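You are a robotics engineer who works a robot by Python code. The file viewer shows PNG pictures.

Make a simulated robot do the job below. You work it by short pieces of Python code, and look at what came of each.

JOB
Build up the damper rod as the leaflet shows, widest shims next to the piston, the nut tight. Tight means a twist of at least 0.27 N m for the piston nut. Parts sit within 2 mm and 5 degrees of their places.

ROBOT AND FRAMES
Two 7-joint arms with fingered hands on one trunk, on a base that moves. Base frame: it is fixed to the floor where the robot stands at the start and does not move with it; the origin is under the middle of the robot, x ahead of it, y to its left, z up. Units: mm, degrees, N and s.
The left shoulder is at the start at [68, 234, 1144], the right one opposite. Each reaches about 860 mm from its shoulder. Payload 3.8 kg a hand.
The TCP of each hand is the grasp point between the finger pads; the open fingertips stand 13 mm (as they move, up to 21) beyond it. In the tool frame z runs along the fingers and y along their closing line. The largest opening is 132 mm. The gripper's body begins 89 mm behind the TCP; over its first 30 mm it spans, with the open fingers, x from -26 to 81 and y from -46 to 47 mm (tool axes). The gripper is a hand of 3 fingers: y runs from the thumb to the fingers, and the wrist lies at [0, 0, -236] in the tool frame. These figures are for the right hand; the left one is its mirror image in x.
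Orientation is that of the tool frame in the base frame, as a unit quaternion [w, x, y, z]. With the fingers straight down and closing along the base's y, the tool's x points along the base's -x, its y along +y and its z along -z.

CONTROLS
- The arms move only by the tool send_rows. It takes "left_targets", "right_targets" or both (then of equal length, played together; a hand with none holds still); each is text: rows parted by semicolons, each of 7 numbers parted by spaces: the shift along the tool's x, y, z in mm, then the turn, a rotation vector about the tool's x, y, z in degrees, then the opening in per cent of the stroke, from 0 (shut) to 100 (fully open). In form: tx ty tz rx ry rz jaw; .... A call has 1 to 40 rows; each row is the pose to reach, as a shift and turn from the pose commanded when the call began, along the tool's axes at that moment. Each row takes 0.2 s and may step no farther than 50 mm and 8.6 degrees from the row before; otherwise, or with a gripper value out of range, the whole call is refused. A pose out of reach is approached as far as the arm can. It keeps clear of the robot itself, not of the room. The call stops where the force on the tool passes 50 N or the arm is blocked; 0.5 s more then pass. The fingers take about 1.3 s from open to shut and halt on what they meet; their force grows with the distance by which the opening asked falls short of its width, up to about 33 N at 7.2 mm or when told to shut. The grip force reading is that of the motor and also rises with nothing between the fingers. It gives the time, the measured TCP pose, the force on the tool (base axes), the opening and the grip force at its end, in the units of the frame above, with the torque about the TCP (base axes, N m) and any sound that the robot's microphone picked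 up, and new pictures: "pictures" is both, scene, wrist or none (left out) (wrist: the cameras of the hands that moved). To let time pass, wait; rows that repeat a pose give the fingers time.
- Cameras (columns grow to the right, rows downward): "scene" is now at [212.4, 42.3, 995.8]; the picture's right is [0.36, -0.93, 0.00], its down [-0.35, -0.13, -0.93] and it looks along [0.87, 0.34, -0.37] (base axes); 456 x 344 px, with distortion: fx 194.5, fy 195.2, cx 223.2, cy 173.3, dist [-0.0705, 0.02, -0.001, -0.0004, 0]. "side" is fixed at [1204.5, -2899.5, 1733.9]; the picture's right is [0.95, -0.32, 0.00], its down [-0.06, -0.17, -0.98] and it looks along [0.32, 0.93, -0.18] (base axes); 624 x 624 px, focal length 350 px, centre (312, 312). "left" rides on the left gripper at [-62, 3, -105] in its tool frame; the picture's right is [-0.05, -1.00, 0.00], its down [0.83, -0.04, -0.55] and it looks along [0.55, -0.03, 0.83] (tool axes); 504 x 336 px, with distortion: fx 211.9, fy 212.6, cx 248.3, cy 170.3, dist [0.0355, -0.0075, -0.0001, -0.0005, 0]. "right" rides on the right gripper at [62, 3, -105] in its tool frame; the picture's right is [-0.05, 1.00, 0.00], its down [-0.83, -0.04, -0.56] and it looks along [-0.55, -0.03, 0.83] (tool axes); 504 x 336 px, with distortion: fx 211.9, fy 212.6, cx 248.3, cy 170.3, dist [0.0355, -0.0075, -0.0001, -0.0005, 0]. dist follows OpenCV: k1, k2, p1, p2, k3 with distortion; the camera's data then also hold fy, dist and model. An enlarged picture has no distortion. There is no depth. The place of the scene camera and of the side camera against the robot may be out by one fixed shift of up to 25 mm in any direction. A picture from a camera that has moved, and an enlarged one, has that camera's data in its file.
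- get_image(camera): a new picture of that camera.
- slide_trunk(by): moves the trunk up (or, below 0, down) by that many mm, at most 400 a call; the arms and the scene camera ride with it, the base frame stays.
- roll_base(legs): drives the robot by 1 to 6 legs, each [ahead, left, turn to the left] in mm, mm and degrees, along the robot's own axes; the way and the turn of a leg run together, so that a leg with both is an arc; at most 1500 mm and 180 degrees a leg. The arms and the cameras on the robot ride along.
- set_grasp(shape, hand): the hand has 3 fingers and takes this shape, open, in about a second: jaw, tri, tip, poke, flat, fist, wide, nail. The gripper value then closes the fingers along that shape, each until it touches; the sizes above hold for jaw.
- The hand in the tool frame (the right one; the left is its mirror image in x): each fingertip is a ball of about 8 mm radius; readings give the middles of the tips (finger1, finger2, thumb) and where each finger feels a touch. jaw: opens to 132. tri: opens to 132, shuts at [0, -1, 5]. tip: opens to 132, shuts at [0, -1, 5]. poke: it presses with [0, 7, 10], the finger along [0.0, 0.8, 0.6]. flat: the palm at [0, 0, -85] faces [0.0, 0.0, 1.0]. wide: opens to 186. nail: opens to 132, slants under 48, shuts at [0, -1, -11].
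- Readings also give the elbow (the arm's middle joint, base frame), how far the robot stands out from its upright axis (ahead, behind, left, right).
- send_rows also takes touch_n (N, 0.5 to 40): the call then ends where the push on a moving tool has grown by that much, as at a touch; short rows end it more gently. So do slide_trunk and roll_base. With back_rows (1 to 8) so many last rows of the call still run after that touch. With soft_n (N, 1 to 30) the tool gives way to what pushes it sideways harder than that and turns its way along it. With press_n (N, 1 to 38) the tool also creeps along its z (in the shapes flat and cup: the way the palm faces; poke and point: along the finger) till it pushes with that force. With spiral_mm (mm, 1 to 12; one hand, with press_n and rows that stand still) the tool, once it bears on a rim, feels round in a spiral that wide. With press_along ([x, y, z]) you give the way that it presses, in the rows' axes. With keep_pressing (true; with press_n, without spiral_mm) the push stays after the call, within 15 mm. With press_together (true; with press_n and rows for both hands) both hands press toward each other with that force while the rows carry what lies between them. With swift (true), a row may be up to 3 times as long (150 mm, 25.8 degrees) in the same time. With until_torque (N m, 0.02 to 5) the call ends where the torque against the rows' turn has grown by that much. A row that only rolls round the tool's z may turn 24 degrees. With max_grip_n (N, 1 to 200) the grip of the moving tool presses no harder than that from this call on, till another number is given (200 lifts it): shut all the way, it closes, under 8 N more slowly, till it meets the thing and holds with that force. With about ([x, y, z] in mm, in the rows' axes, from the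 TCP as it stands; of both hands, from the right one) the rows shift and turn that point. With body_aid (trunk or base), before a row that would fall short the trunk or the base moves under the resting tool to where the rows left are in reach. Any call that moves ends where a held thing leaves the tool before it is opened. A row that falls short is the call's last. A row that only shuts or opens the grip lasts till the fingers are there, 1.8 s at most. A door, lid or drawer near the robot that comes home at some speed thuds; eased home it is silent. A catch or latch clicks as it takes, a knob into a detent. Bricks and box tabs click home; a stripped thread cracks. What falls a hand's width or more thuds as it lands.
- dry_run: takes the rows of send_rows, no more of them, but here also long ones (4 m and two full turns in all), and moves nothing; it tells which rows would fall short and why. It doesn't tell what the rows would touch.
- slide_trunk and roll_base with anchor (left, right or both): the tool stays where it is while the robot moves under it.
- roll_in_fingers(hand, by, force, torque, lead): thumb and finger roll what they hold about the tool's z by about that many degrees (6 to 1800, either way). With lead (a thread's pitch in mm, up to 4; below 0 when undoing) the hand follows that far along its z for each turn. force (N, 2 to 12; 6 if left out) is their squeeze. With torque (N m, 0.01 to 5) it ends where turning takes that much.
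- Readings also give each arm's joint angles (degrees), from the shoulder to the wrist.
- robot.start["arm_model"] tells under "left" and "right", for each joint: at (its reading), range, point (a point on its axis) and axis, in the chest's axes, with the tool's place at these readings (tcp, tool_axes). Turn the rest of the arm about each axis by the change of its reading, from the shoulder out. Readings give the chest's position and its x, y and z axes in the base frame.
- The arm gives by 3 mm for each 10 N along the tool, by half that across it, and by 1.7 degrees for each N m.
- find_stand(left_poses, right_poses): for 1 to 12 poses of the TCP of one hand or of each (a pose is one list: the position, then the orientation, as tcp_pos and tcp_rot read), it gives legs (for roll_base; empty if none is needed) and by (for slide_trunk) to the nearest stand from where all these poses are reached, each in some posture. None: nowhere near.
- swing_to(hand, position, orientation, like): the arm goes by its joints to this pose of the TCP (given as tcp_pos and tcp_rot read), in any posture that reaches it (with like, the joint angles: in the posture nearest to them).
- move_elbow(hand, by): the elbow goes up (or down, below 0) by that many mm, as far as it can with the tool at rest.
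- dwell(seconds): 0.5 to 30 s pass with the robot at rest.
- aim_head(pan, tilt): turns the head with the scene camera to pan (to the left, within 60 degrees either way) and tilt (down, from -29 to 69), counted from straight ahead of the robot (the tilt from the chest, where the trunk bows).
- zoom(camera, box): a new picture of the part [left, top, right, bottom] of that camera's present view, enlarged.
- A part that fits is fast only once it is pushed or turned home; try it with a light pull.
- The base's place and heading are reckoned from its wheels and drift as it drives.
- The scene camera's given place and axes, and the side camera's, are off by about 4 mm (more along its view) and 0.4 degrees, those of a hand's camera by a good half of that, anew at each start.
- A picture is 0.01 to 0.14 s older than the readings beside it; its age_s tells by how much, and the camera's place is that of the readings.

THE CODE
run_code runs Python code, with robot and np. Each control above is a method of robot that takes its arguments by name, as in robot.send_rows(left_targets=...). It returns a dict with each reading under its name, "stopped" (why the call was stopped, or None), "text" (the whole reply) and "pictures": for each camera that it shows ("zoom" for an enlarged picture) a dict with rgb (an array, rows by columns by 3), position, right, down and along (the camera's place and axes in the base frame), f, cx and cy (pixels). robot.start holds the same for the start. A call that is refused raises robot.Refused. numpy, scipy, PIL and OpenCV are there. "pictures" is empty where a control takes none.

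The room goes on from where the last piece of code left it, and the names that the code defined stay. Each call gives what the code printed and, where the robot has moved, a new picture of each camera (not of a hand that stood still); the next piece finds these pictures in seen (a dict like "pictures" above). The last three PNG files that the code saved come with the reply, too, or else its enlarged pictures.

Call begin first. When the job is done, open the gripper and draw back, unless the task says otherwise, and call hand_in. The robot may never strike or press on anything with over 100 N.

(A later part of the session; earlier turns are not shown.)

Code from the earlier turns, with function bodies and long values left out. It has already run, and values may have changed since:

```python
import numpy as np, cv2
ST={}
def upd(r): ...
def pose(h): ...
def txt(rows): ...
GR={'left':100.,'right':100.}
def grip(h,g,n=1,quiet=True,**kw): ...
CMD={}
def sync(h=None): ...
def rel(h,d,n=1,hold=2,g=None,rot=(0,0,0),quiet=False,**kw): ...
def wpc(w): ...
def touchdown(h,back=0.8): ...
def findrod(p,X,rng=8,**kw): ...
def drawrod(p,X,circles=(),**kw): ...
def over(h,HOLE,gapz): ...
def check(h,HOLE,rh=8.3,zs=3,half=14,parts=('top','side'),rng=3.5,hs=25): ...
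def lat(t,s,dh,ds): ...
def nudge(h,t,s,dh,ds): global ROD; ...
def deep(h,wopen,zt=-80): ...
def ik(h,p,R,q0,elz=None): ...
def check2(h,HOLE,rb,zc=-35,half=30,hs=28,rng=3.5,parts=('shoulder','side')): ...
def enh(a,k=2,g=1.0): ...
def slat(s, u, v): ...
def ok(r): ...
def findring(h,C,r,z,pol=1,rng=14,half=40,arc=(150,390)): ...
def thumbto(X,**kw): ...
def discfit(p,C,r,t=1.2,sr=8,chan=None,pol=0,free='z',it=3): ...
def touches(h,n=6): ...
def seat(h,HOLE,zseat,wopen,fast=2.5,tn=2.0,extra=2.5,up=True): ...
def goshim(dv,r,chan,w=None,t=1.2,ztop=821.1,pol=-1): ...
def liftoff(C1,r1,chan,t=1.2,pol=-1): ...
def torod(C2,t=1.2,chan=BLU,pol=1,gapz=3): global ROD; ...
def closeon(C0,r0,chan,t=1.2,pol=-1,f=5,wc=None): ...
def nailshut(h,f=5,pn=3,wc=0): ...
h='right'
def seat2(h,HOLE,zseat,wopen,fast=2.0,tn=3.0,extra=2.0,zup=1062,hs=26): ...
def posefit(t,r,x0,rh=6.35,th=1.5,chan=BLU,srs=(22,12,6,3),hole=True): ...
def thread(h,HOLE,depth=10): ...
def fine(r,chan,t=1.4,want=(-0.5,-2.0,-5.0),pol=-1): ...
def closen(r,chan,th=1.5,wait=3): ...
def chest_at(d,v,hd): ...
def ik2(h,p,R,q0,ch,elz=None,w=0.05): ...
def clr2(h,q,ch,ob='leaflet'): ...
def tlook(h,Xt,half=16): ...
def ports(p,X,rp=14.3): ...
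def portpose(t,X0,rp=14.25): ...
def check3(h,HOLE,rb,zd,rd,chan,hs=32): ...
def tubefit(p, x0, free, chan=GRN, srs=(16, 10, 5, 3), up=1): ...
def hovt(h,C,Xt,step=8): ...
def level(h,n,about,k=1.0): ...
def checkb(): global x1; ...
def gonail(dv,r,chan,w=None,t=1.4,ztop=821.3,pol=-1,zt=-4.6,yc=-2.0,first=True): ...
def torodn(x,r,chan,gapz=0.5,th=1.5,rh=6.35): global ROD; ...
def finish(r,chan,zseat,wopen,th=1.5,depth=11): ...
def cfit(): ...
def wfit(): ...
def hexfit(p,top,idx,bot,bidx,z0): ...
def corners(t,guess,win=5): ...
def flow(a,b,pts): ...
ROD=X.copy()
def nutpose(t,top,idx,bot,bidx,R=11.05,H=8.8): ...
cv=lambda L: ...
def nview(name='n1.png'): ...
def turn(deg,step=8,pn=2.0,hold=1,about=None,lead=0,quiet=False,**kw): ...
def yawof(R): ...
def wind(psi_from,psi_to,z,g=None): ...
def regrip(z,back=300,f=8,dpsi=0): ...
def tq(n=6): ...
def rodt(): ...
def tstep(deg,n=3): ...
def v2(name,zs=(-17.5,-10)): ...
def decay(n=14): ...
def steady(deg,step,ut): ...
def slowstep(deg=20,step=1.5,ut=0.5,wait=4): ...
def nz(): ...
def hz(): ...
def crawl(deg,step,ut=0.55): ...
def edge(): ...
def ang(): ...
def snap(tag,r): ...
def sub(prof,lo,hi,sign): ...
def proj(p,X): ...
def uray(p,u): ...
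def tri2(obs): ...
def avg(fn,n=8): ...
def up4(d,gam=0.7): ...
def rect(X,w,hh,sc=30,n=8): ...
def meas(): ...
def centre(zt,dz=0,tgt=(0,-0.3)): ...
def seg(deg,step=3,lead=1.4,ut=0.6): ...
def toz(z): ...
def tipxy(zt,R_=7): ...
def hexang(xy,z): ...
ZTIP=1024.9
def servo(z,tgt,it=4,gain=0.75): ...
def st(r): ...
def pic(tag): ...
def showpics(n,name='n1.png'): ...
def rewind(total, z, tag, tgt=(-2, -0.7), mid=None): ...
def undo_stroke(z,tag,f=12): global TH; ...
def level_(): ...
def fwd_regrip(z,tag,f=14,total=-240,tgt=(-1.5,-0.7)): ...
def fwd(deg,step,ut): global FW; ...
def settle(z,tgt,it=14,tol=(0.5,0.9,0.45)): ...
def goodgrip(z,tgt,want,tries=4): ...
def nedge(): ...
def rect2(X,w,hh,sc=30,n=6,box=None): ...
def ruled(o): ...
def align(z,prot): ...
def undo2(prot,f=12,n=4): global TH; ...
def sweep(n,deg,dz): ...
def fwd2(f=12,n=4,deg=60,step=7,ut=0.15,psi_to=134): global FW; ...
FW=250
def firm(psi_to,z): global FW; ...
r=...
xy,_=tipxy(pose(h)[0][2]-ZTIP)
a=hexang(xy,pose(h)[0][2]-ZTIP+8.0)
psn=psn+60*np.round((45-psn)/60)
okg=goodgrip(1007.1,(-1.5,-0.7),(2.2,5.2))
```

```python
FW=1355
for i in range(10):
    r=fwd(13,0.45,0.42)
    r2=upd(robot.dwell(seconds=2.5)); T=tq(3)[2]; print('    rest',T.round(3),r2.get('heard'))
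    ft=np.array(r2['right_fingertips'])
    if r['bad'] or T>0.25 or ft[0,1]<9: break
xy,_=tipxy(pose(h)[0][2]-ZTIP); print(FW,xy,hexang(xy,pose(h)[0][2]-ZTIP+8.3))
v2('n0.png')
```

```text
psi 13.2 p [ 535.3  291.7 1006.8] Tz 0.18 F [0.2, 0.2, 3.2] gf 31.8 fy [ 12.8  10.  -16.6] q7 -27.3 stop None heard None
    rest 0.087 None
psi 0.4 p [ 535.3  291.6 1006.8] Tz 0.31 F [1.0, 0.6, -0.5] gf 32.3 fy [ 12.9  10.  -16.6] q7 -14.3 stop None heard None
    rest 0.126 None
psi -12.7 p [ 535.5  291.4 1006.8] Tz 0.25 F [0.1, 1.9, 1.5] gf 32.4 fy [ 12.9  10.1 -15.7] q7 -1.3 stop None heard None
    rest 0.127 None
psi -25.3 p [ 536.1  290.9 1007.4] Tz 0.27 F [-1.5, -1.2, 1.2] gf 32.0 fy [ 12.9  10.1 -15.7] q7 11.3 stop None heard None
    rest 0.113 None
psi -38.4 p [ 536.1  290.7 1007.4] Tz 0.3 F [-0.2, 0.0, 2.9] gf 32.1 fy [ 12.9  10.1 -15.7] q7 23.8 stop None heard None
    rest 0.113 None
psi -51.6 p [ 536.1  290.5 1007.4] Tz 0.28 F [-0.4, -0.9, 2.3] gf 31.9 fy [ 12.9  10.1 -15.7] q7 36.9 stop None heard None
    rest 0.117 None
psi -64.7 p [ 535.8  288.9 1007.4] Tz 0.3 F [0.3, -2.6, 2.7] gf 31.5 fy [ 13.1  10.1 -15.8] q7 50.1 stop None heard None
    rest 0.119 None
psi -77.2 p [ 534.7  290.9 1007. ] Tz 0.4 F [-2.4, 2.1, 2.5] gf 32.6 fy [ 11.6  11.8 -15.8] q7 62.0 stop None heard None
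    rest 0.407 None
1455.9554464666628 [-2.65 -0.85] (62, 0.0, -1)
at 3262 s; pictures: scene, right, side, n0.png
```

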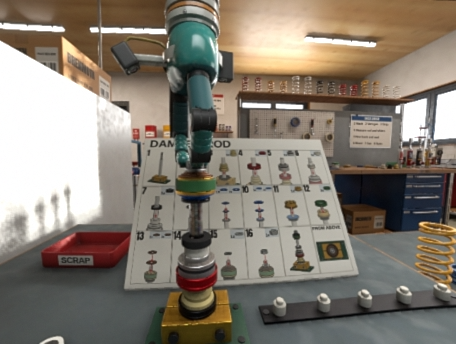

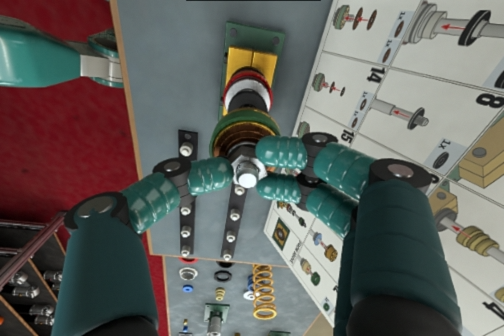

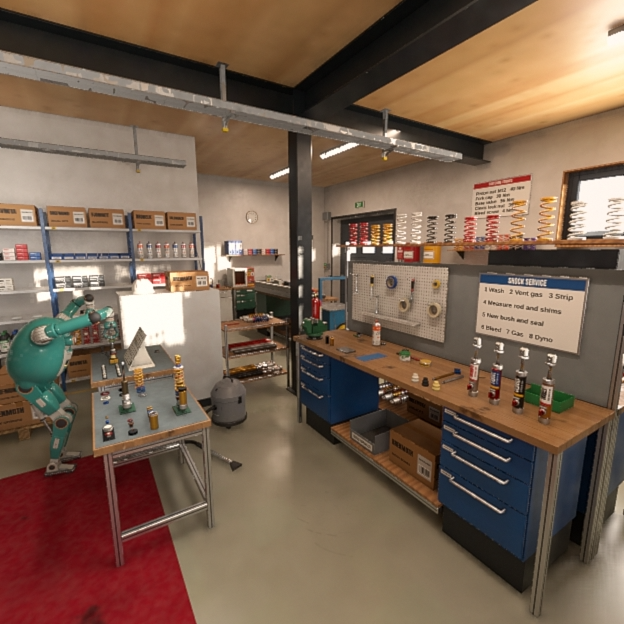

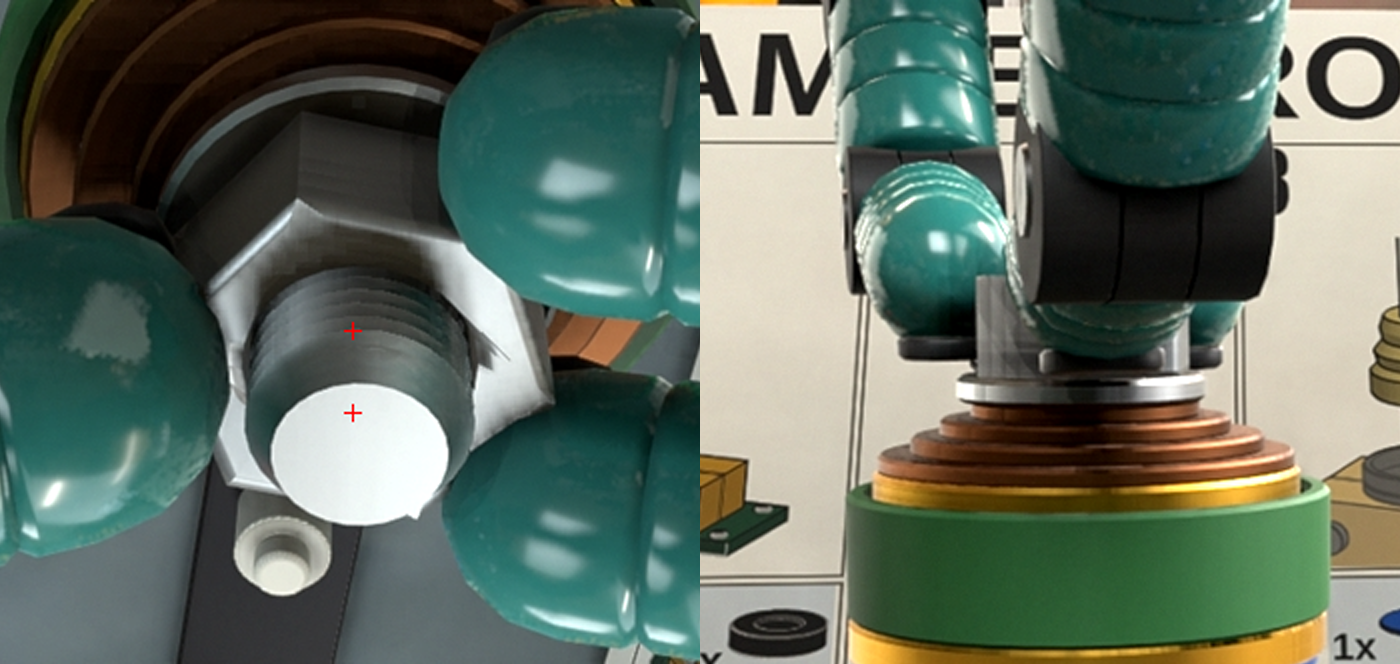

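```python
T=tq(6)[2]; print(T)
for i in range(6):
    if T>0.5: break
    ax=CMD[h][1].T@np.array([0,0,-1.]); rows=[np.r_[0,0,0,ax*0.35*k/4,GR[h]] for k in range(1,5)]
    r=upd(robot.send_rows(right_targets=txt(rows),until_torque=0.15)); sync(h)
    t1=r['right_ft_torque'][2]; r2=upd(robot.dwell(seconds=2)); T=tq(6)[2]
    ft=np.array(r2['right_fingertips'])
    print(round(yawof(pose(h)[1]),2),'end',t1,'rest',round(T,3),r['stopped'],r.get('heard'),r2.get('heard'),ft[:,1],r2['right_mean force'])
    if r.get('heard') or r2.get('heard') or ft[0,1]<8.5: break
v2('n0.png')
```

```text
0.4138680130095374
-77.46 end 0.4 rest 0.417 None None None [ 11.6  11.8 -15.8] [-1.98, 0.83, 4.98]
-78.12 end 0.43 rest 0.4 None None None [ 11.7  11.8 -15.8] [-1.91, -0.76, 2.91]
-78.54 end 0.43 rest 0.401 None None None [ 11.7  11.8 -15.8] [-2.0, 1.26, 4.72]
-78.79 end 0.41 rest 0.397 None None None [ 11.7  11.8 -15.8] [-4.14, 0.28, 4.79]
-79.2 end 0.36 rest 0.369 None None None [ 11.7  11.8 -15.8] [-2.0, 1.42, 4.87]
-79.52 end 0.3 rest 0.338 None None None [ 11.7  11.8 -15.8] [-2.19, -1.17, 5.15]
at 3301 s; pictures: scene, side, n0.png
```

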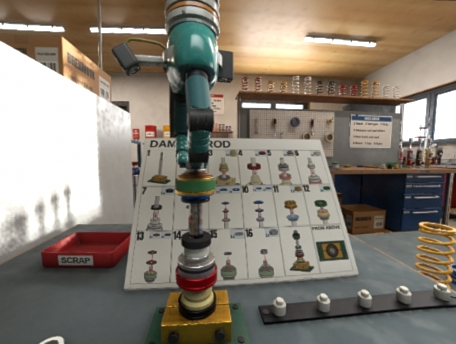

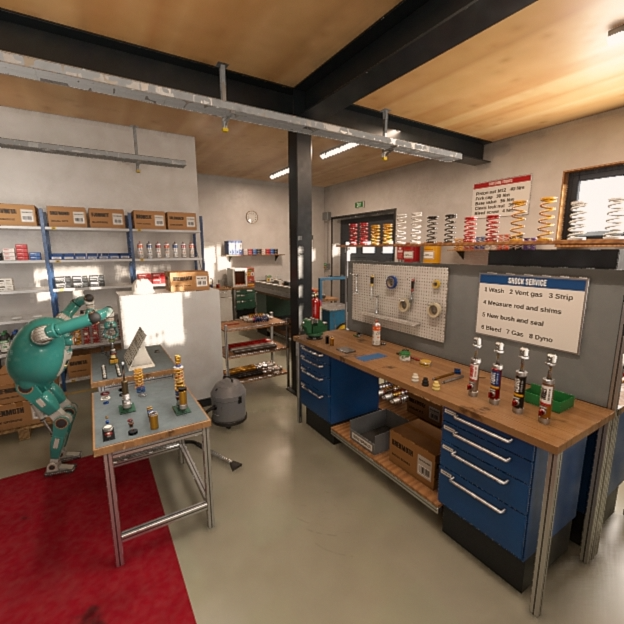

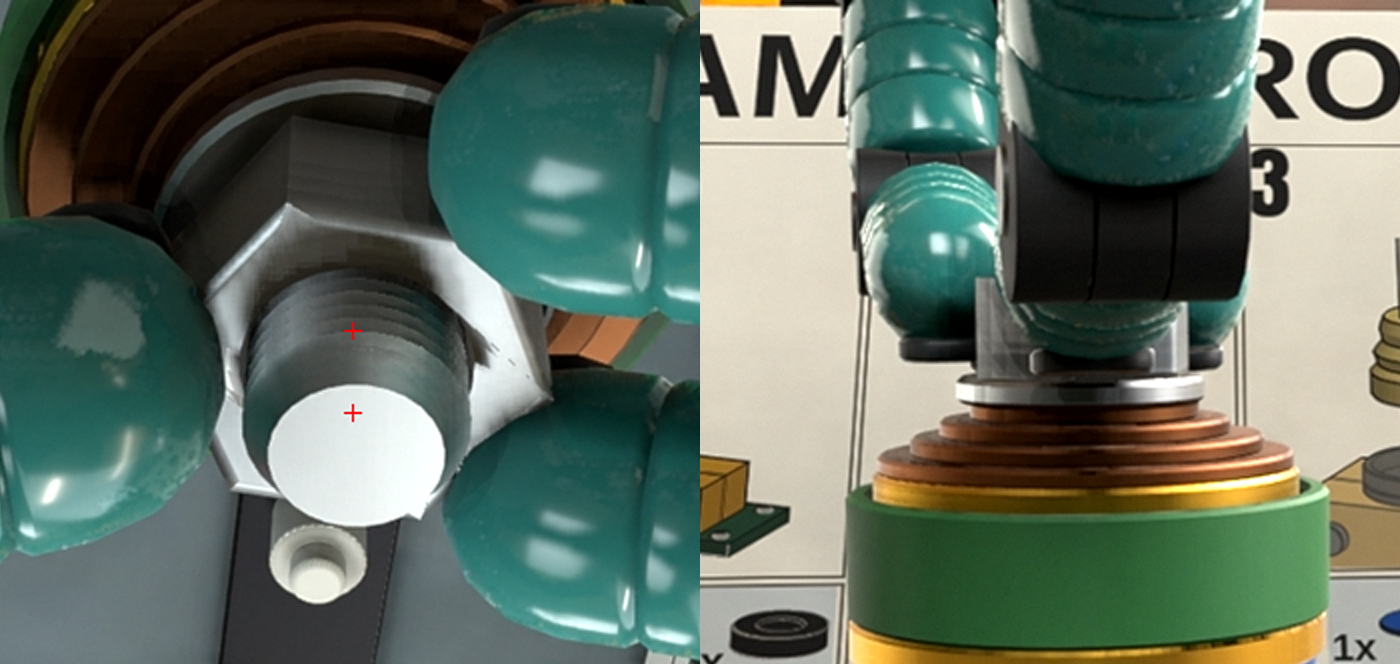

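```python
import inspect
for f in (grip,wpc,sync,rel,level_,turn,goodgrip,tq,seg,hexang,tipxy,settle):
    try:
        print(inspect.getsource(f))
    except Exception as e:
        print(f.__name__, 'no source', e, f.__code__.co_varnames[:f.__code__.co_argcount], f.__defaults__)
print(h, GR, ROD, ZTIP)
print(tq(6))
```

```text
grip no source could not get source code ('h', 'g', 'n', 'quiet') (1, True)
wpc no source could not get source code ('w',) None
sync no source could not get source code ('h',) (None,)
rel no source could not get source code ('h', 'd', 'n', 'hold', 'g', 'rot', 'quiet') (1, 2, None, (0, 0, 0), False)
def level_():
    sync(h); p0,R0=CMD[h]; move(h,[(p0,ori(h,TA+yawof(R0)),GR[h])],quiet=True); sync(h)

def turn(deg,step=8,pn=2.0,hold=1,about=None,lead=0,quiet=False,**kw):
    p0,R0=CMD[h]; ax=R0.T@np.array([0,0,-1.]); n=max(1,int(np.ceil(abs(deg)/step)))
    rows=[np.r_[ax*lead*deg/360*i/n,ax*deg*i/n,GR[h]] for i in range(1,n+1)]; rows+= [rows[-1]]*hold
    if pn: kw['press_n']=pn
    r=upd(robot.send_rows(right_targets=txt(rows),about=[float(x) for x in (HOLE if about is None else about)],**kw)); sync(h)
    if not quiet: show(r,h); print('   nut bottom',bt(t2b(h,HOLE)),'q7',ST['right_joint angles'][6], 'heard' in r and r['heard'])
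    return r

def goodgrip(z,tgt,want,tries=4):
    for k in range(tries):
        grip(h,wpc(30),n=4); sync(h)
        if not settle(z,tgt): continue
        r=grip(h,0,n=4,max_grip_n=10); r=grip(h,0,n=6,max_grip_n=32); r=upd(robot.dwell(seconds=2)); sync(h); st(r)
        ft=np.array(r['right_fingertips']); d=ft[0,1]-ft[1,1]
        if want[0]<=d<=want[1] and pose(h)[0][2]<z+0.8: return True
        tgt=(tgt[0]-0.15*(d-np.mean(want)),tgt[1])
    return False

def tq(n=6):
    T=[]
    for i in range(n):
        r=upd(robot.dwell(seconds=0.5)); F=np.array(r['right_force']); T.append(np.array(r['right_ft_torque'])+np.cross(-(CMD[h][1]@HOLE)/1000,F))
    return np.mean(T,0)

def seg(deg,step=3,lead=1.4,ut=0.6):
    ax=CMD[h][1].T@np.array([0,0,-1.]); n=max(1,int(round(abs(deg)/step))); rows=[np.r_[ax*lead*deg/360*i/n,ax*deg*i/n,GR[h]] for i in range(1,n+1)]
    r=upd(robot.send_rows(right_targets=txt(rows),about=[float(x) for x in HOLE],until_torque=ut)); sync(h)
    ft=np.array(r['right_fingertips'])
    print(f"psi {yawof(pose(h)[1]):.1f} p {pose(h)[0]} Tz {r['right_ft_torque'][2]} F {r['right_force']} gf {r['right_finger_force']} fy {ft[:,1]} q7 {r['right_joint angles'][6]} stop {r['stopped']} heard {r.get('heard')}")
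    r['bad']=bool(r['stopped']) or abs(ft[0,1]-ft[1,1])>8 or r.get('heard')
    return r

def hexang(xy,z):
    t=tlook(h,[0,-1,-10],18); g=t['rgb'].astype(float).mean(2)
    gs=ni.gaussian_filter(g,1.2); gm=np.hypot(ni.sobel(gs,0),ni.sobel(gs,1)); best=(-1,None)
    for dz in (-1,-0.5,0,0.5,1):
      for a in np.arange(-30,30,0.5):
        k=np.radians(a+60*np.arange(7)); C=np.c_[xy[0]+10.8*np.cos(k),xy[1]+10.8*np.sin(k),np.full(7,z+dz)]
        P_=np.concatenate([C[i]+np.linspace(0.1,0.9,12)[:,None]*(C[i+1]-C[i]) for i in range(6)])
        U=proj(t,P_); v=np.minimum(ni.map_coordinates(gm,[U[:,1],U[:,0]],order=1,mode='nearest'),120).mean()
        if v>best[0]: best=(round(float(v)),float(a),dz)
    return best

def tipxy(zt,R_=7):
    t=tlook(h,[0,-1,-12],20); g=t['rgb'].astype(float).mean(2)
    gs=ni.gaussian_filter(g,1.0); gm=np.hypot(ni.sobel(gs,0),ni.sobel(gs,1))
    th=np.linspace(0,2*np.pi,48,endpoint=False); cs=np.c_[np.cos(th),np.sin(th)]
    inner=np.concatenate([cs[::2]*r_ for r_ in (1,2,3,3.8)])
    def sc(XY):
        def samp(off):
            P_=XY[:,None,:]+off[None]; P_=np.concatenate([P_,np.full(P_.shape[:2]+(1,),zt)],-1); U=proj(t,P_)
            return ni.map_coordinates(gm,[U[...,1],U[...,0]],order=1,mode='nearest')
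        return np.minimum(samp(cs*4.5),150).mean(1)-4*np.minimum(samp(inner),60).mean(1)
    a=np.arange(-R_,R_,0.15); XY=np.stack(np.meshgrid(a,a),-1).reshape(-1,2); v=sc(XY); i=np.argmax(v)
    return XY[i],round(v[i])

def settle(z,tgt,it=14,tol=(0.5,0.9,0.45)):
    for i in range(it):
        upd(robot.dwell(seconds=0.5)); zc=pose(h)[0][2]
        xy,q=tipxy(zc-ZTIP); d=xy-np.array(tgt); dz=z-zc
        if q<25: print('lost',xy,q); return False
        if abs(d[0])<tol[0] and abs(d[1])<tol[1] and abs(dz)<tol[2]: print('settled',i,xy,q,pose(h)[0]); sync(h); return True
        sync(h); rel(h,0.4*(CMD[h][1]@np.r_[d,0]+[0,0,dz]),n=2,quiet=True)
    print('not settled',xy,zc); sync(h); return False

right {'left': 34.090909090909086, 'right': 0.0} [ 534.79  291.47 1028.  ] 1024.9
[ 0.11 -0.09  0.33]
at 3304 s; pictures: scene, side
```

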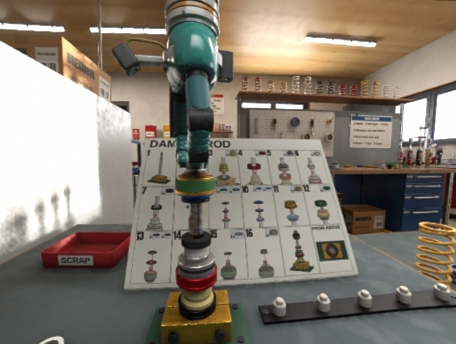

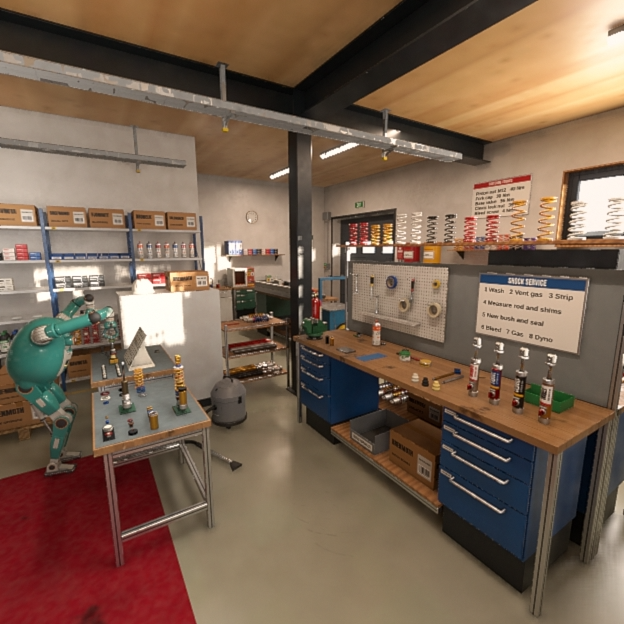

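```python
sync(h); print('psi',yawof(pose(h)[1]),pose(h)[0])
r=grip(h,wpc(32),n=5); sync(h)
r=rel(h,[0,0,2],n=2,quiet=True); level_()
psi=yawof(pose(h)[1]); print('psi',psi,pose(h)[0],ST['right_joint angles'], ST.get('heard'))
r=turn(psi-(-2),step=8,pn=0,hold=2,touch_n=5,quiet=True); print(r['stopped'], r.get('heard'))
print('psi',yawof(pose(h)[1]),pose(h)[0],ST['right_joint angles'])
xy,q=tipxy(pose(h)[0][2]-ZTIP); print(xy,q)
```

```text
psi -79.52100005062753 [ 534.7  291.3 1007.3]
psi -80.2845927387689 [ 535.7  289.4 1008.8] [123.5, 31.3, -77.4, 89.1, 106.6, -89.6, 64.6] thud
None None
psi -2.0090067488302292 [ 536.2  291.4 1008.9] [120.1, 30.0, -71.7, 88.8, 102.8, -94.6, -12.5]
[-0.55 -0.85] 65
at 3311 s; pictures: scene, right, side, 4893_zoom.png
```

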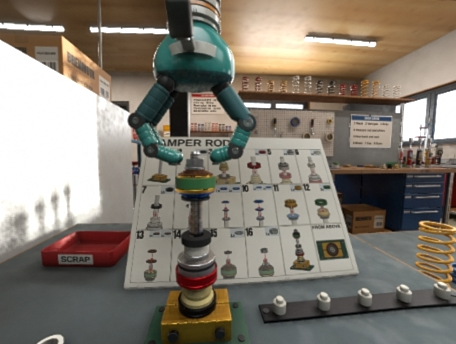

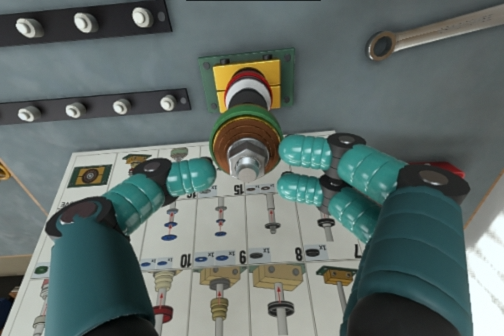

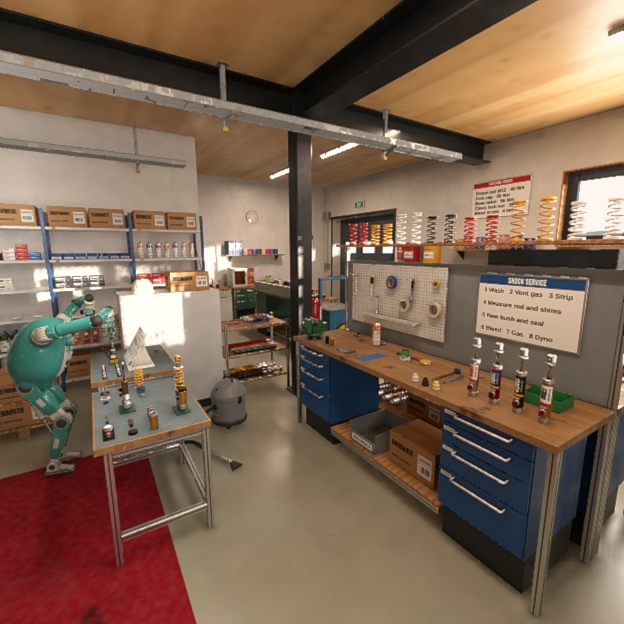

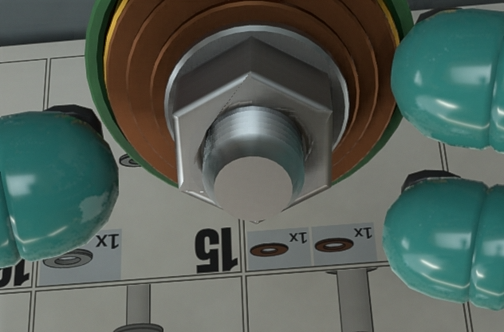

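```python
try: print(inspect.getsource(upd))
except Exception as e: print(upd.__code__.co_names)
r=robot.dwell(seconds=0.5); print('heard' in r, r.get('heard'), '| ST after upd:', (upd(r) and ST.get('heard')))
ST.pop('heard',None)
ok=goodgrip(1007.0,(-1.6,-0.7),(2.2,5.2)); print(ok, ST.get('heard'))
print(tq(4), yawof(pose(h)[1]))
```

```text
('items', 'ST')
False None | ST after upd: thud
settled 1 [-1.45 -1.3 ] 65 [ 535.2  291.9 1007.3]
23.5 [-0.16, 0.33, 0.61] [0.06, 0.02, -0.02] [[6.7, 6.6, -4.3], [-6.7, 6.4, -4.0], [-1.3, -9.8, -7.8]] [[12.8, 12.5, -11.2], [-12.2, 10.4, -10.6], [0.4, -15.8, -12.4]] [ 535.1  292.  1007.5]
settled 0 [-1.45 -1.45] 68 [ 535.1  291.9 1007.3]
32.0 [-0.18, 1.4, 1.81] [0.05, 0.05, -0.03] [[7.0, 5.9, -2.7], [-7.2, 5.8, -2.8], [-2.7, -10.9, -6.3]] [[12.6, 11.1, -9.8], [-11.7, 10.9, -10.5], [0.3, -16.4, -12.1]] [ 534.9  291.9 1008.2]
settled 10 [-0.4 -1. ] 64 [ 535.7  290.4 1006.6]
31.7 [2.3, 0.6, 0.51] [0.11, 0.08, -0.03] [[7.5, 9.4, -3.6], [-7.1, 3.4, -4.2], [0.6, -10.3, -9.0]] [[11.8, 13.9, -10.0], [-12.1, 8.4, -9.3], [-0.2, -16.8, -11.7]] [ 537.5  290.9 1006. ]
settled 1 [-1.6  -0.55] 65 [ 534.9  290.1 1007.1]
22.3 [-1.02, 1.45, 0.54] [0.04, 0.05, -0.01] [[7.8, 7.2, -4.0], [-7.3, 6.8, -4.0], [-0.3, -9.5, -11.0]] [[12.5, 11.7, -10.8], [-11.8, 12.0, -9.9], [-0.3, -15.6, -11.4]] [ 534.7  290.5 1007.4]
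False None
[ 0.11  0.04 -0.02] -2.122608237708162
at 3359 s; pictures: scene, right, side, 4957_zoom.png, 4964_zoom.png, 4968_zoom.png
```

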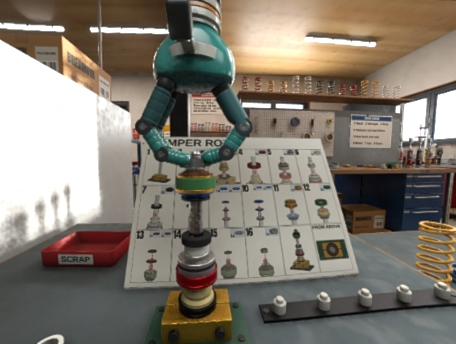

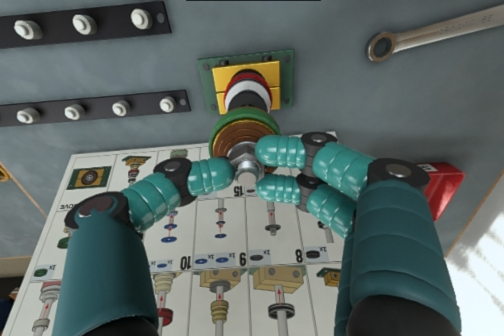

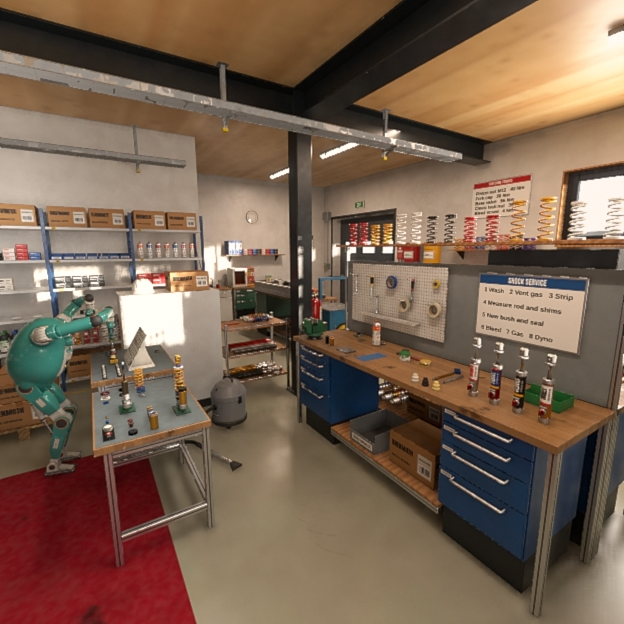

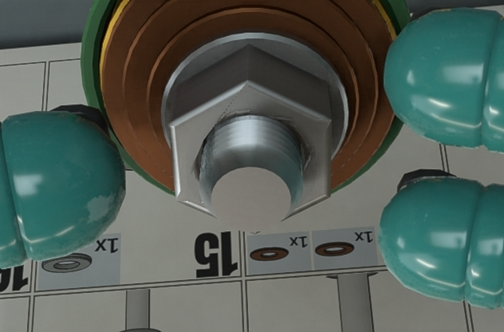

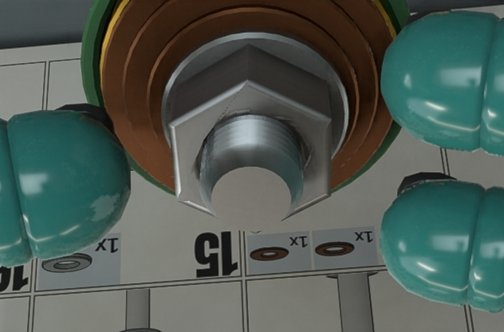

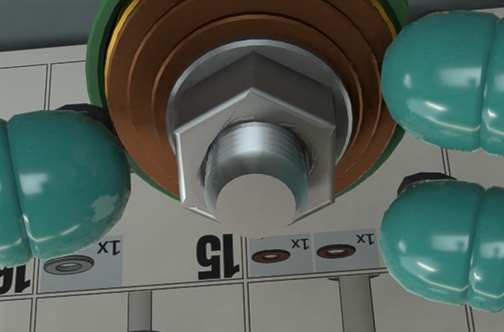

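```python
ok=goodgrip(1007.0,(-0.95,-0.8),(2.2,5.2),tries=5); print(ok, ST.get('heard'))
print(tq(4), yawof(pose(h)[1]))
```

```text
settled 1 [-0.85 -0.55] 61 [ 535.7  290.6 1007.4]
31.5 [2.27, 1.19, 0.42] [0.09, 0.03, -0.06] [[8.1, 9.8, -3.9], [-7.0, 3.2, -4.5], [-0.3, -9.6, -8.6]] [[11.4, 15.2, -9.9], [-11.5, 9.3, -9.4], [0.1, -14.7, -11.9]] [ 536.8  290.4 1006.3]
settled 8 [-1.   -0.85] 60 [ 536.2  290.7 1007.3]
31.8 [2.47, 0.87, 0.54] [0.1, 0.04, -0.06] [[7.4, 10.4, -3.2], [-7.5, 3.5, -3.4], [0.4, -8.9, -7.9]] [[11.7, 14.6, -10.0], [-12.5, 9.1, -10.1], [0.3, -15.4, -12.3]] [ 537.3  290.8 1007.1]
settled 4 [-2.05 -0.85] 65 [ 535.5  291.2 1007.2]
31.8 [0.24, -0.49, 0.68] [0.08, -0.05, -0.04] [[7.2, 7.4, -3.6], [-6.8, 6.4, -4.4], [-0.7, -9.1, -8.1]] [[11.8, 12.7, -11.4], [-12.2, 11.3, -10.8], [0.7, -16.1, -11.6]] [ 535.5  291.  1007.4]
settled 8 [-1.   -0.85] 69 [ 536.7  290.1 1006.9]
31.8 [1.23, 2.49, 1.27] [0.11, 0.01, -0.06] [[6.8, 8.8, -4.0], [-6.9, 3.0, -3.8], [0.3, -9.7, -8.1]] [[11.6, 13.8, -10.7], [-12.4, 8.2, -10.6], [0.7, -15.9, -11.7]] [ 535.8  290.7 1007.2]
settled 1 [-1.45 -0.85] 76 [ 534.7  290.4 1006.6]
22.8 [-0.03, 0.24, 1.04] [0.11, -0.04, 0.01] [[6.9, 6.7, -3.3], [-7.0, 6.6, -4.3], [-0.3, -10.2, -9.6]] [[12.6, 12.1, -10.0], [-11.7, 12.4, -9.6], [0.0, -16.0, -11.2]] [ 534.6  290.6 1006.9]
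False None
[ 0.07  0.02 -0.01] -2.1230479035587333
at 3429 s; pictures: scene, side, 5085_zoom.png, 5092_zoom.png, 5096_zoom.png
```

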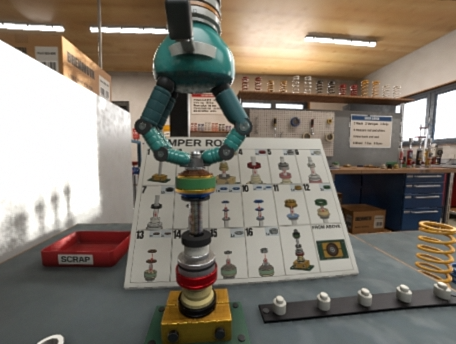

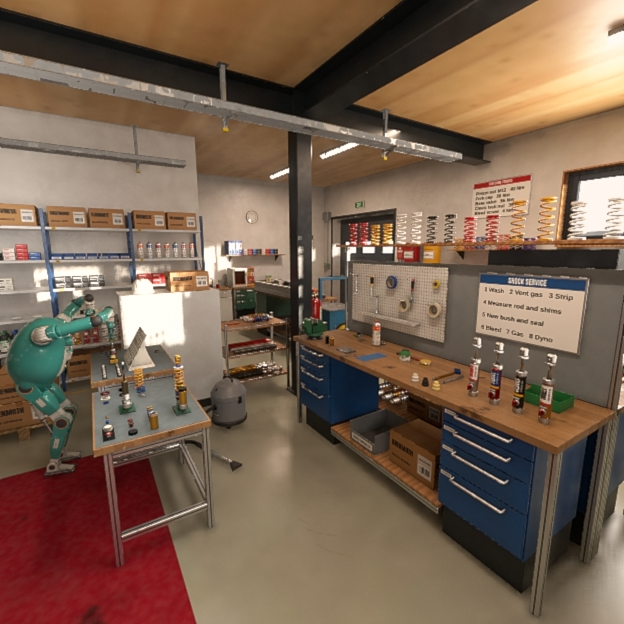

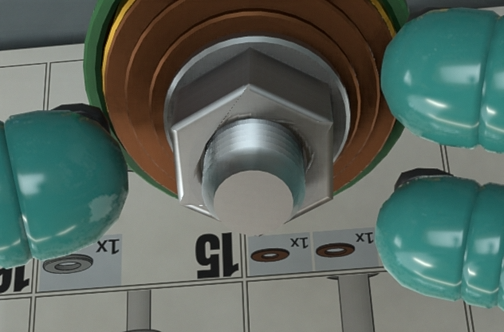

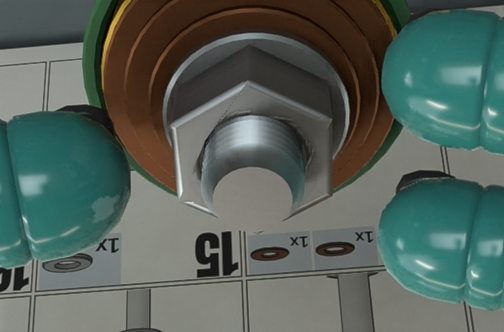

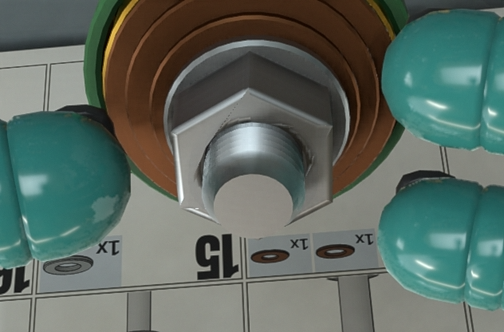

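```python
for k in range(8):
    r=seg(1.0,step=0.5,lead=0,ut=0.5)
    T=tq(2); print('   static',T[2].round(3),ST.get('heard'))
    if r['bad'] or T[2]>0.6: break
```

```text
psi -2.7 p [ 534.6  290.6 1006.9] Tz 0.07 F [-2.4, -0.8, 1.2] gf 32.4 fy [ 12.1  12.4 -16. ] q7 -11.3 stop None heard None
   static 0.066 None
psi -3.6 p [ 534.5  290.7 1007.1] Tz 0.16 F [-2.1, -0.4, 0.0] gf 32.2 fy [ 12.1  12.4 -16. ] q7 -10.4 stop None heard None
   static 0.091 None
psi -4.7 p [ 534.5  290.6 1007. ] Tz 0.16 F [-0.1, 0.1, 2.3] gf 31.8 fy [ 12.1  12.4 -16. ] q7 -9.5 stop None heard None
   static 0.175 None
psi -5.3 p [ 534.4  290.7 1007. ] Tz 0.21 F [-2.5, -0.9, 3.2] gf 32.1 fy [ 12.1  12.4 -16. ] q7 -8.7 stop None heard None
   static 0.231 None
psi -6.4 p [ 534.3  290.7 1007.1] Tz 0.26 F [-1.5, -1.0, 1.8] gf 32.2 fy [ 12.1  12.4 -16. ] q7 -7.7 stop None heard None
   static 0.25 None
psi -7.2 p [ 534.2  290.6 1007.1] Tz 0.29 F [-2.1, -0.8, 2.0] gf 32.3 fy [ 12.1  12.4 -16. ] q7 -7.0 stop None heard None
   static 0.326 None
psi -8.3 p [ 534.2  291.1 1008. ] Tz 0.31 F [-1.9, 1.9, 1.9] gf 31.9 fy [ 12.1  12.4 -16. ] q7 -5.9 stop None heard None
   static 0.306 None
psi -9.5 p [ 534.1  291.  1008. ] Tz 0.29 F [-3.0, 1.4, 2.3] gf 32.2 fy [ 12.1  12.4 -16. ] q7 -4.8 stop None heard None
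   static 0.311 None
at 3443 s; pictures: scene, right, side
```

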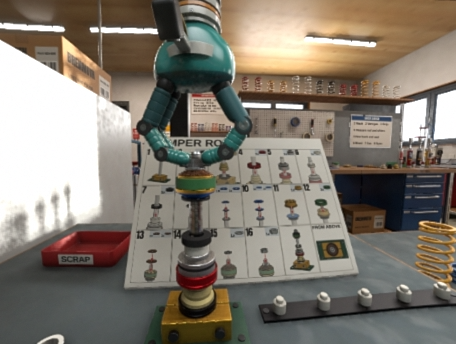

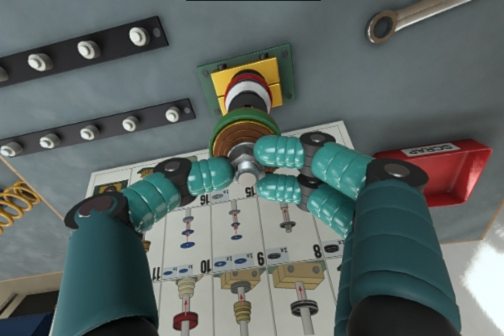

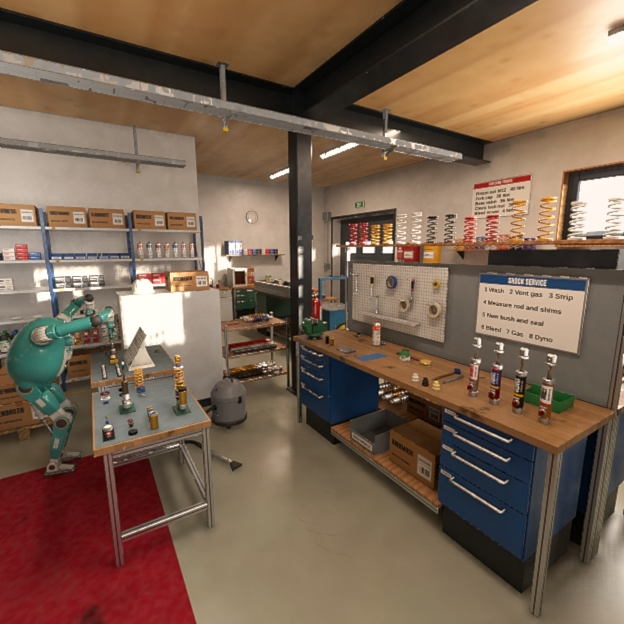

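```python
seg(-4,step=1,lead=0)
r=grip(h,wpc(32),n=5); sync(h); level_()
psi=yawof(pose(h)[1]); r=turn(psi-3,step=4,pn=0,hold=2,touch_n=5,quiet=True)
ok=goodgrip(1007.0,(-1.1,-0.8),(2.2,6.5),tries=4); print(ok, ST.get('heard'), yawof(pose(h)[1]))
if ok:
  for k in range(14):
    r=seg(1.2,step=0.6,lead=0,ut=0.5)
    T=tq(2); print('   static',T[2].round(3),ST.get('heard'))
    if r['bad'] or T[2]>0.65: break
```

```text
psi -5.9 p [ 534.4  291.2 1008. ] Tz 0.01 F [-3.0, -1.0, 2.2] gf 31.8 fy [ 12.1  12.4 -16. ] q7 -8.2 stop None heard None
settled 7 [-1.45 -0.7 ] 61 [ 534.7  289.9 1007.4]
32.1 [-0.26, 0.85, 0.96] [0.01, 0.0, -0.02] [[6.8, 7.1, -3.8], [-7.7, 6.3, -4.1], [-2.3, -11.0, -7.1]] [[12.2, 11.9, -9.9], [-12.5, 11.9, -10.7], [-0.7, -16.7, -11.9]] [ 534.6  290.2 1007.8]
not settled [-0.55 -0.7 ] 1007.5
settled 2 [-0.25 -0.7 ] 57 [ 536.5  289.9 1006.9]
22.2 [-1.08, 0.75, 0.61] [0.05, 0.0, 0.0] [[7.3, 7.7, -3.0], [-7.4, 5.1, -4.6], [-2.2, -10.0, -7.6]] [[12.1, 12.6, -10.0], [-12.3, 9.7, -11.3], [0.2, -16.4, -12.1]] [ 536.1  290.1 1007.1]
True None 3.067236667909775
psi 2.0 p [ 536.   290.2 1007.1] Tz 0.02 F [-0.8, 0.2, -0.7] gf 22.8 fy [ 12.6   9.7 -16.4] q7 -16.1 stop None heard None
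   static 0.055 None
psi 0.9 p [ 536.1  290.8 1008.2] Tz 0.05 F [-0.9, -0.5, 0.5] gf 31.9 fy [ 12.6   9.7 -16.4] q7 -14.9 stop None heard None
   static 0.08 None
psi -0.3 p [ 536.   290.8 1008.2] Tz 0.1 F [-1.4, -0.9, 0.7] gf 32.0 fy [ 11.6  11.6 -16.4] q7 -13.9 stop None heard None
   static 0.106 None
psi -1.3 p [ 535.9  290.9 1008.2] Tz 0.18 F [-2.9, -0.7, 0.3] gf 32.1 fy [ 11.6  11.  -16.4] q7 -12.6 stop None heard None
   static 0.171 None
psi -2.6 p [ 535.7  290.9 1008.3] Tz 0.19 F [-2.8, 0.6, -0.6] gf 32.1 fy [ 11.6  11.  -16.4] q7 -11.4 stop None heard None
   static 0.181 None
psi -3.5 p [ 535.6  290.9 1008.3] Tz 0.23 F [-3.4, -1.0, 0.9] gf 31.9 fy [ 11.6  11.3 -16.4] q7 -10.3 stop None heard None
   static 0.231 None
psi -4.9 p [ 536.2  291.  1008. ] Tz 0.36 F [-2.6, -0.9, -0.2] gf 31.6 fy [ 11.6  11.3 -16.4] q7 -9.0 stop None heard None
   static 0.311 None
psi -5.8 p [ 536.1  290.9 1008. ] Tz 0.36 F [-2.2, 2.5, 0.2] gf 31.8 fy [ 11.6  11.3 -16.4] q7 -7.9 stop None heard None
   static 0.331 None
psi -7.0 p [ 536.   290.8 1007.9] Tz 0.33 F [-1.6, -0.7, 2.8] gf 31.9 fy [ 11.6  11.3 -16.4] q7 -6.9 stop None heard None
   static 0.341 None
psi -8.2 p [ 535.9  290.8 1008. ] Tz 0.37 F [-2.3, -0.4, 2.2] gf 31.7 fy [ 11.6  11.3 -16.4] q7 -5.6 stop None heard None
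   static 0.351 None
psi -9.1 p [ 535.7  290.8 1008.1] Tz 0.31 F [-2.3, 1.6, 1.6] gf 32.0 fy [ 10.5  12.7 -16.4] q7 -4.7 stop None heard None
   static 0.331 None
psi -10.5 p [ 534.7  290.8 1008.2] Tz 0.33 F [-5.1, 0.3, 0.1] gf 32.3 fy [ 10.5  12.7 -15.9] q7 -3.2 stop None heard None
   static 0.326 None
psi -12.0 p [ 534.6  290.7 1008.2] Tz 0.35 F [-4.8, 1.0, -0.3] gf 32.0 fy [ 10.5  12.7 -15.9] q7 -1.9 stop None heard None
   static 0.326 None
psi -12.6 p [ 534.5  290.7 1008.1] Tz 0.33 F [-8.3, 0.4, 0.3] gf 32.5 fy [ 10.5  12.7 -15.9] q7 -1.2 stop None heard None
   static 0.352 None
at 3518 s; pictures: scene, right, side, 5229_zoom.png, 5233_zoom.png, 5237_zoom.png
```

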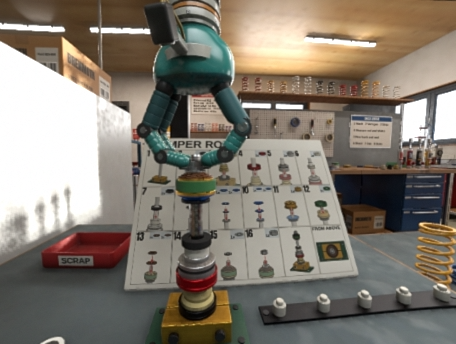

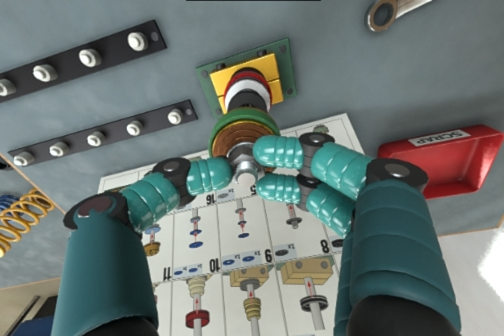

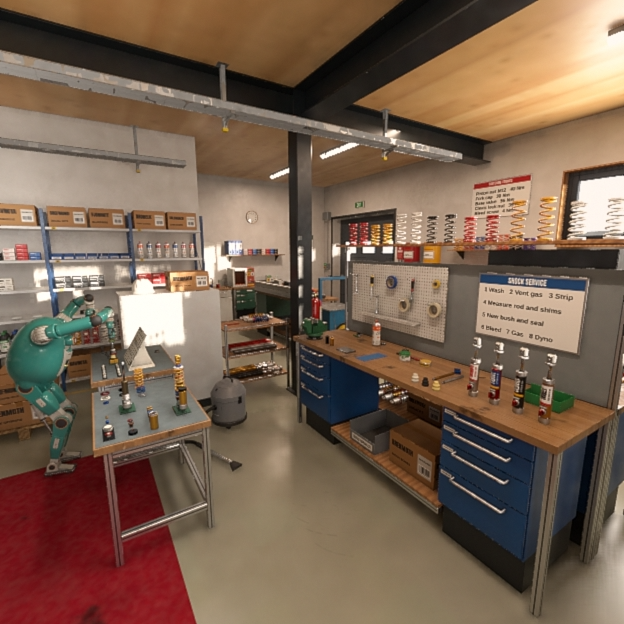

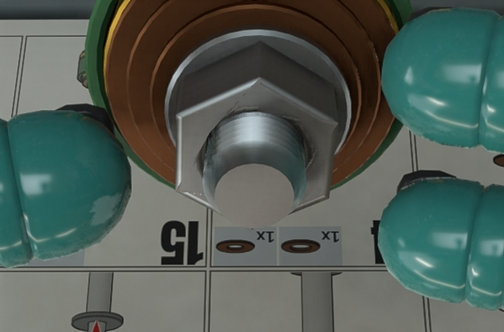

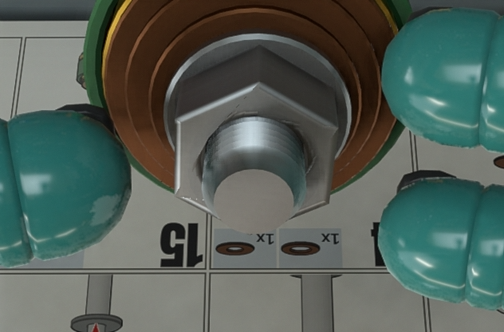

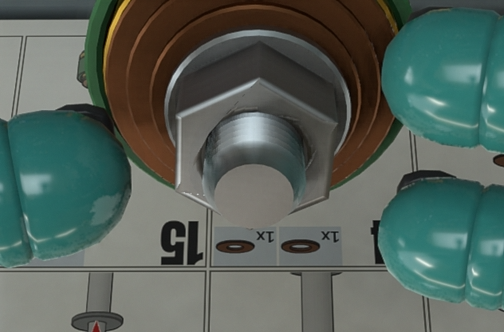

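```python
seg(-3,step=1,lead=0)
r=grip(h,wpc(32),n=5); sync(h); level_()
psi=yawof(pose(h)[1]); r=turn(psi-(-2),step=4,pn=0,hold=2,touch_n=5,quiet=True)
ok=goodgrip(1006.8,(-0.9,-0.8),(4.0,7.0),tries=4); print(ok, ST.get('heard'), yawof(pose(h)[1]))
if ok:
  for k in range(8):
    r=seg(2.0,step=1.0,lead=0,ut=0.5)
    T=tq(2); print('   static',T[2].round(3),ST.get('heard'))
    if r['bad'] or T[2]>0.65: break
```

```text
psi -10.6 p [ 534.7  290.9 1008. ] Tz 0.1 F [-6.3, -2.7, 1.5] gf 32.0 fy [ 10.5  12.7 -15.9] q7 -3.3 stop None heard None
settled 6 [-0.55 -1.15] 66 [ 537.4  291.4 1006.8]
31.9 [2.91, 0.99, 1.09] [0.1, 0.04, -0.03] [[8.3, 9.0, -4.0], [-6.6, 1.5, -2.9], [-1.2, -10.4, -6.9]] [[12.5, 13.9, -9.5], [-11.7, 6.9, -9.7], [0.0, -15.7, -11.9]] [ 536.9  290.9 1007.2]
True None -2.2481218294631446
psi -4.1 p [ 537.3  290.9 1007.3] Tz 0.09 F [4.5, 1.0, 1.0] gf 31.9 fy [ 13.9   6.9 -15.7] q7 -10.1 stop None heard None
   static 0.089 None
psi -5.5 p [ 537.7  290.7 1008. ] Tz 0.14 F [2.4, 0.5, 0.2] gf 31.9 fy [ 13.9   6.9 -15.7] q7 -8.6 stop None heard None
   static 0.124 None
psi -8.0 p [ 538.1  290.4 1008.2] Tz 0.15 F [3.4, 0.5, 0.1] gf 31.9 fy [ 13.9   6.9 -14.7] q7 -6.6 stop None heard None
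   static 0.149 None
psi -9.7 p [ 538.4  291.6 1008.2] Tz 0.19 F [4.4, -0.5, 3.4] gf 32.4 fy [ 13.9   6.9 -14.7] q7 -4.8 stop None heard None
   static 0.199 None
psi -12.1 p [ 537.7  289.3 1006.4] Tz 0.09 F [6.1, -1.4, 3.1] gf 32.0 fy [ 15.6  -3.7 -14.1] q7 -2.5 stop None heard None
   static 0.069 None
at 3547 s; pictures: scene, right, side, 5307_zoom.png, 5311_zoom.png, 5315_zoom.png
```

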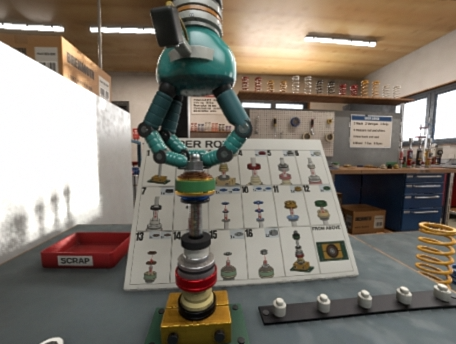

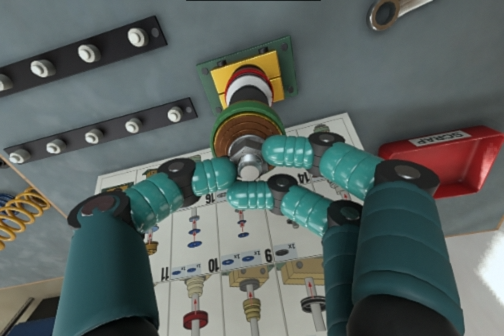

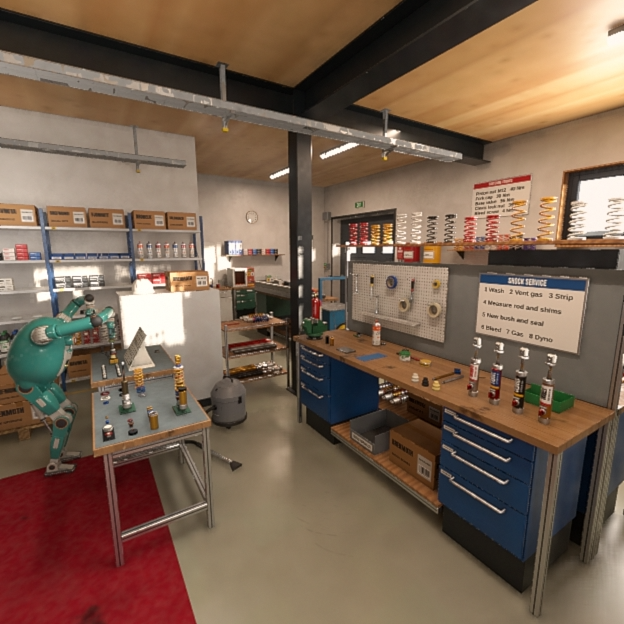

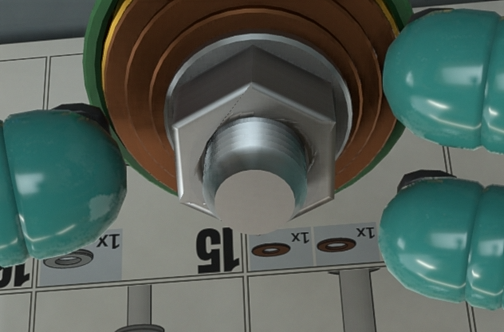

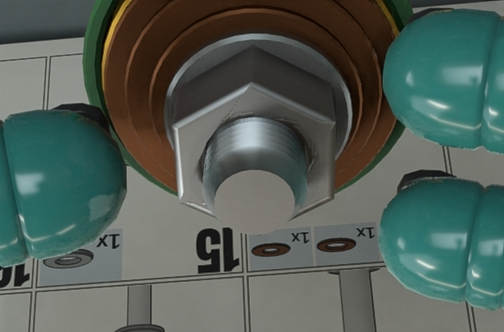

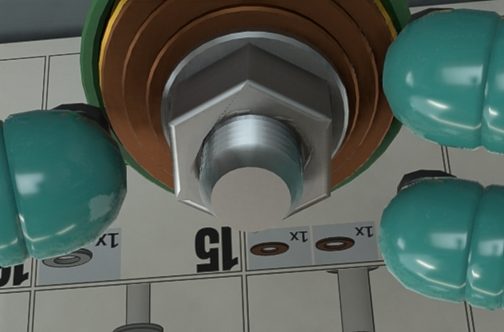

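```python
r=grip(h,wpc(34),n=6); sync(h); print(r['right_fingertips'],r['right_force'],ST.get('heard'))
level_()
upd(robot.dwell(seconds=0.5)); zc=pose(h)[0][2]
xy,q=tipxy(zc-ZTIP); print(xy,q,pose(h)[0],yawof(pose(h)[1]))
a=hexang(xy,zc-ZTIP+8.3); print('hex',a,'flats at psi',yawof(pose(h)[1])-a[1], yawof(pose(h)[1])+a[1])
r=rel(h,[0,0,22],n=4,touch_n=4); print(r['stopped'])
```

```text
[[11.1, 25.0, -11.1], [-12.3, 25.2, -11.3], [-0.2, -26.9, -11.9]] [0.0, 0.4, 0.1] None
[-0.55 -1.15] 78 [ 537.   289.9 1007.4] -12.228699953268492
hex (71, -8.5, 0.5) flats at psi -3.7286999532684924 -20.728699953268492
stop=None p=[ 537.1  290.6 1030. ] F=[-0.05, -0.01, -0.44] T=[-0.01, 0.0, 0.01] w=35.3 gf=0.0
None
at 3553 s; pictures: scene, right, side, 5339_zoom.png, 5341_zoom.png
```

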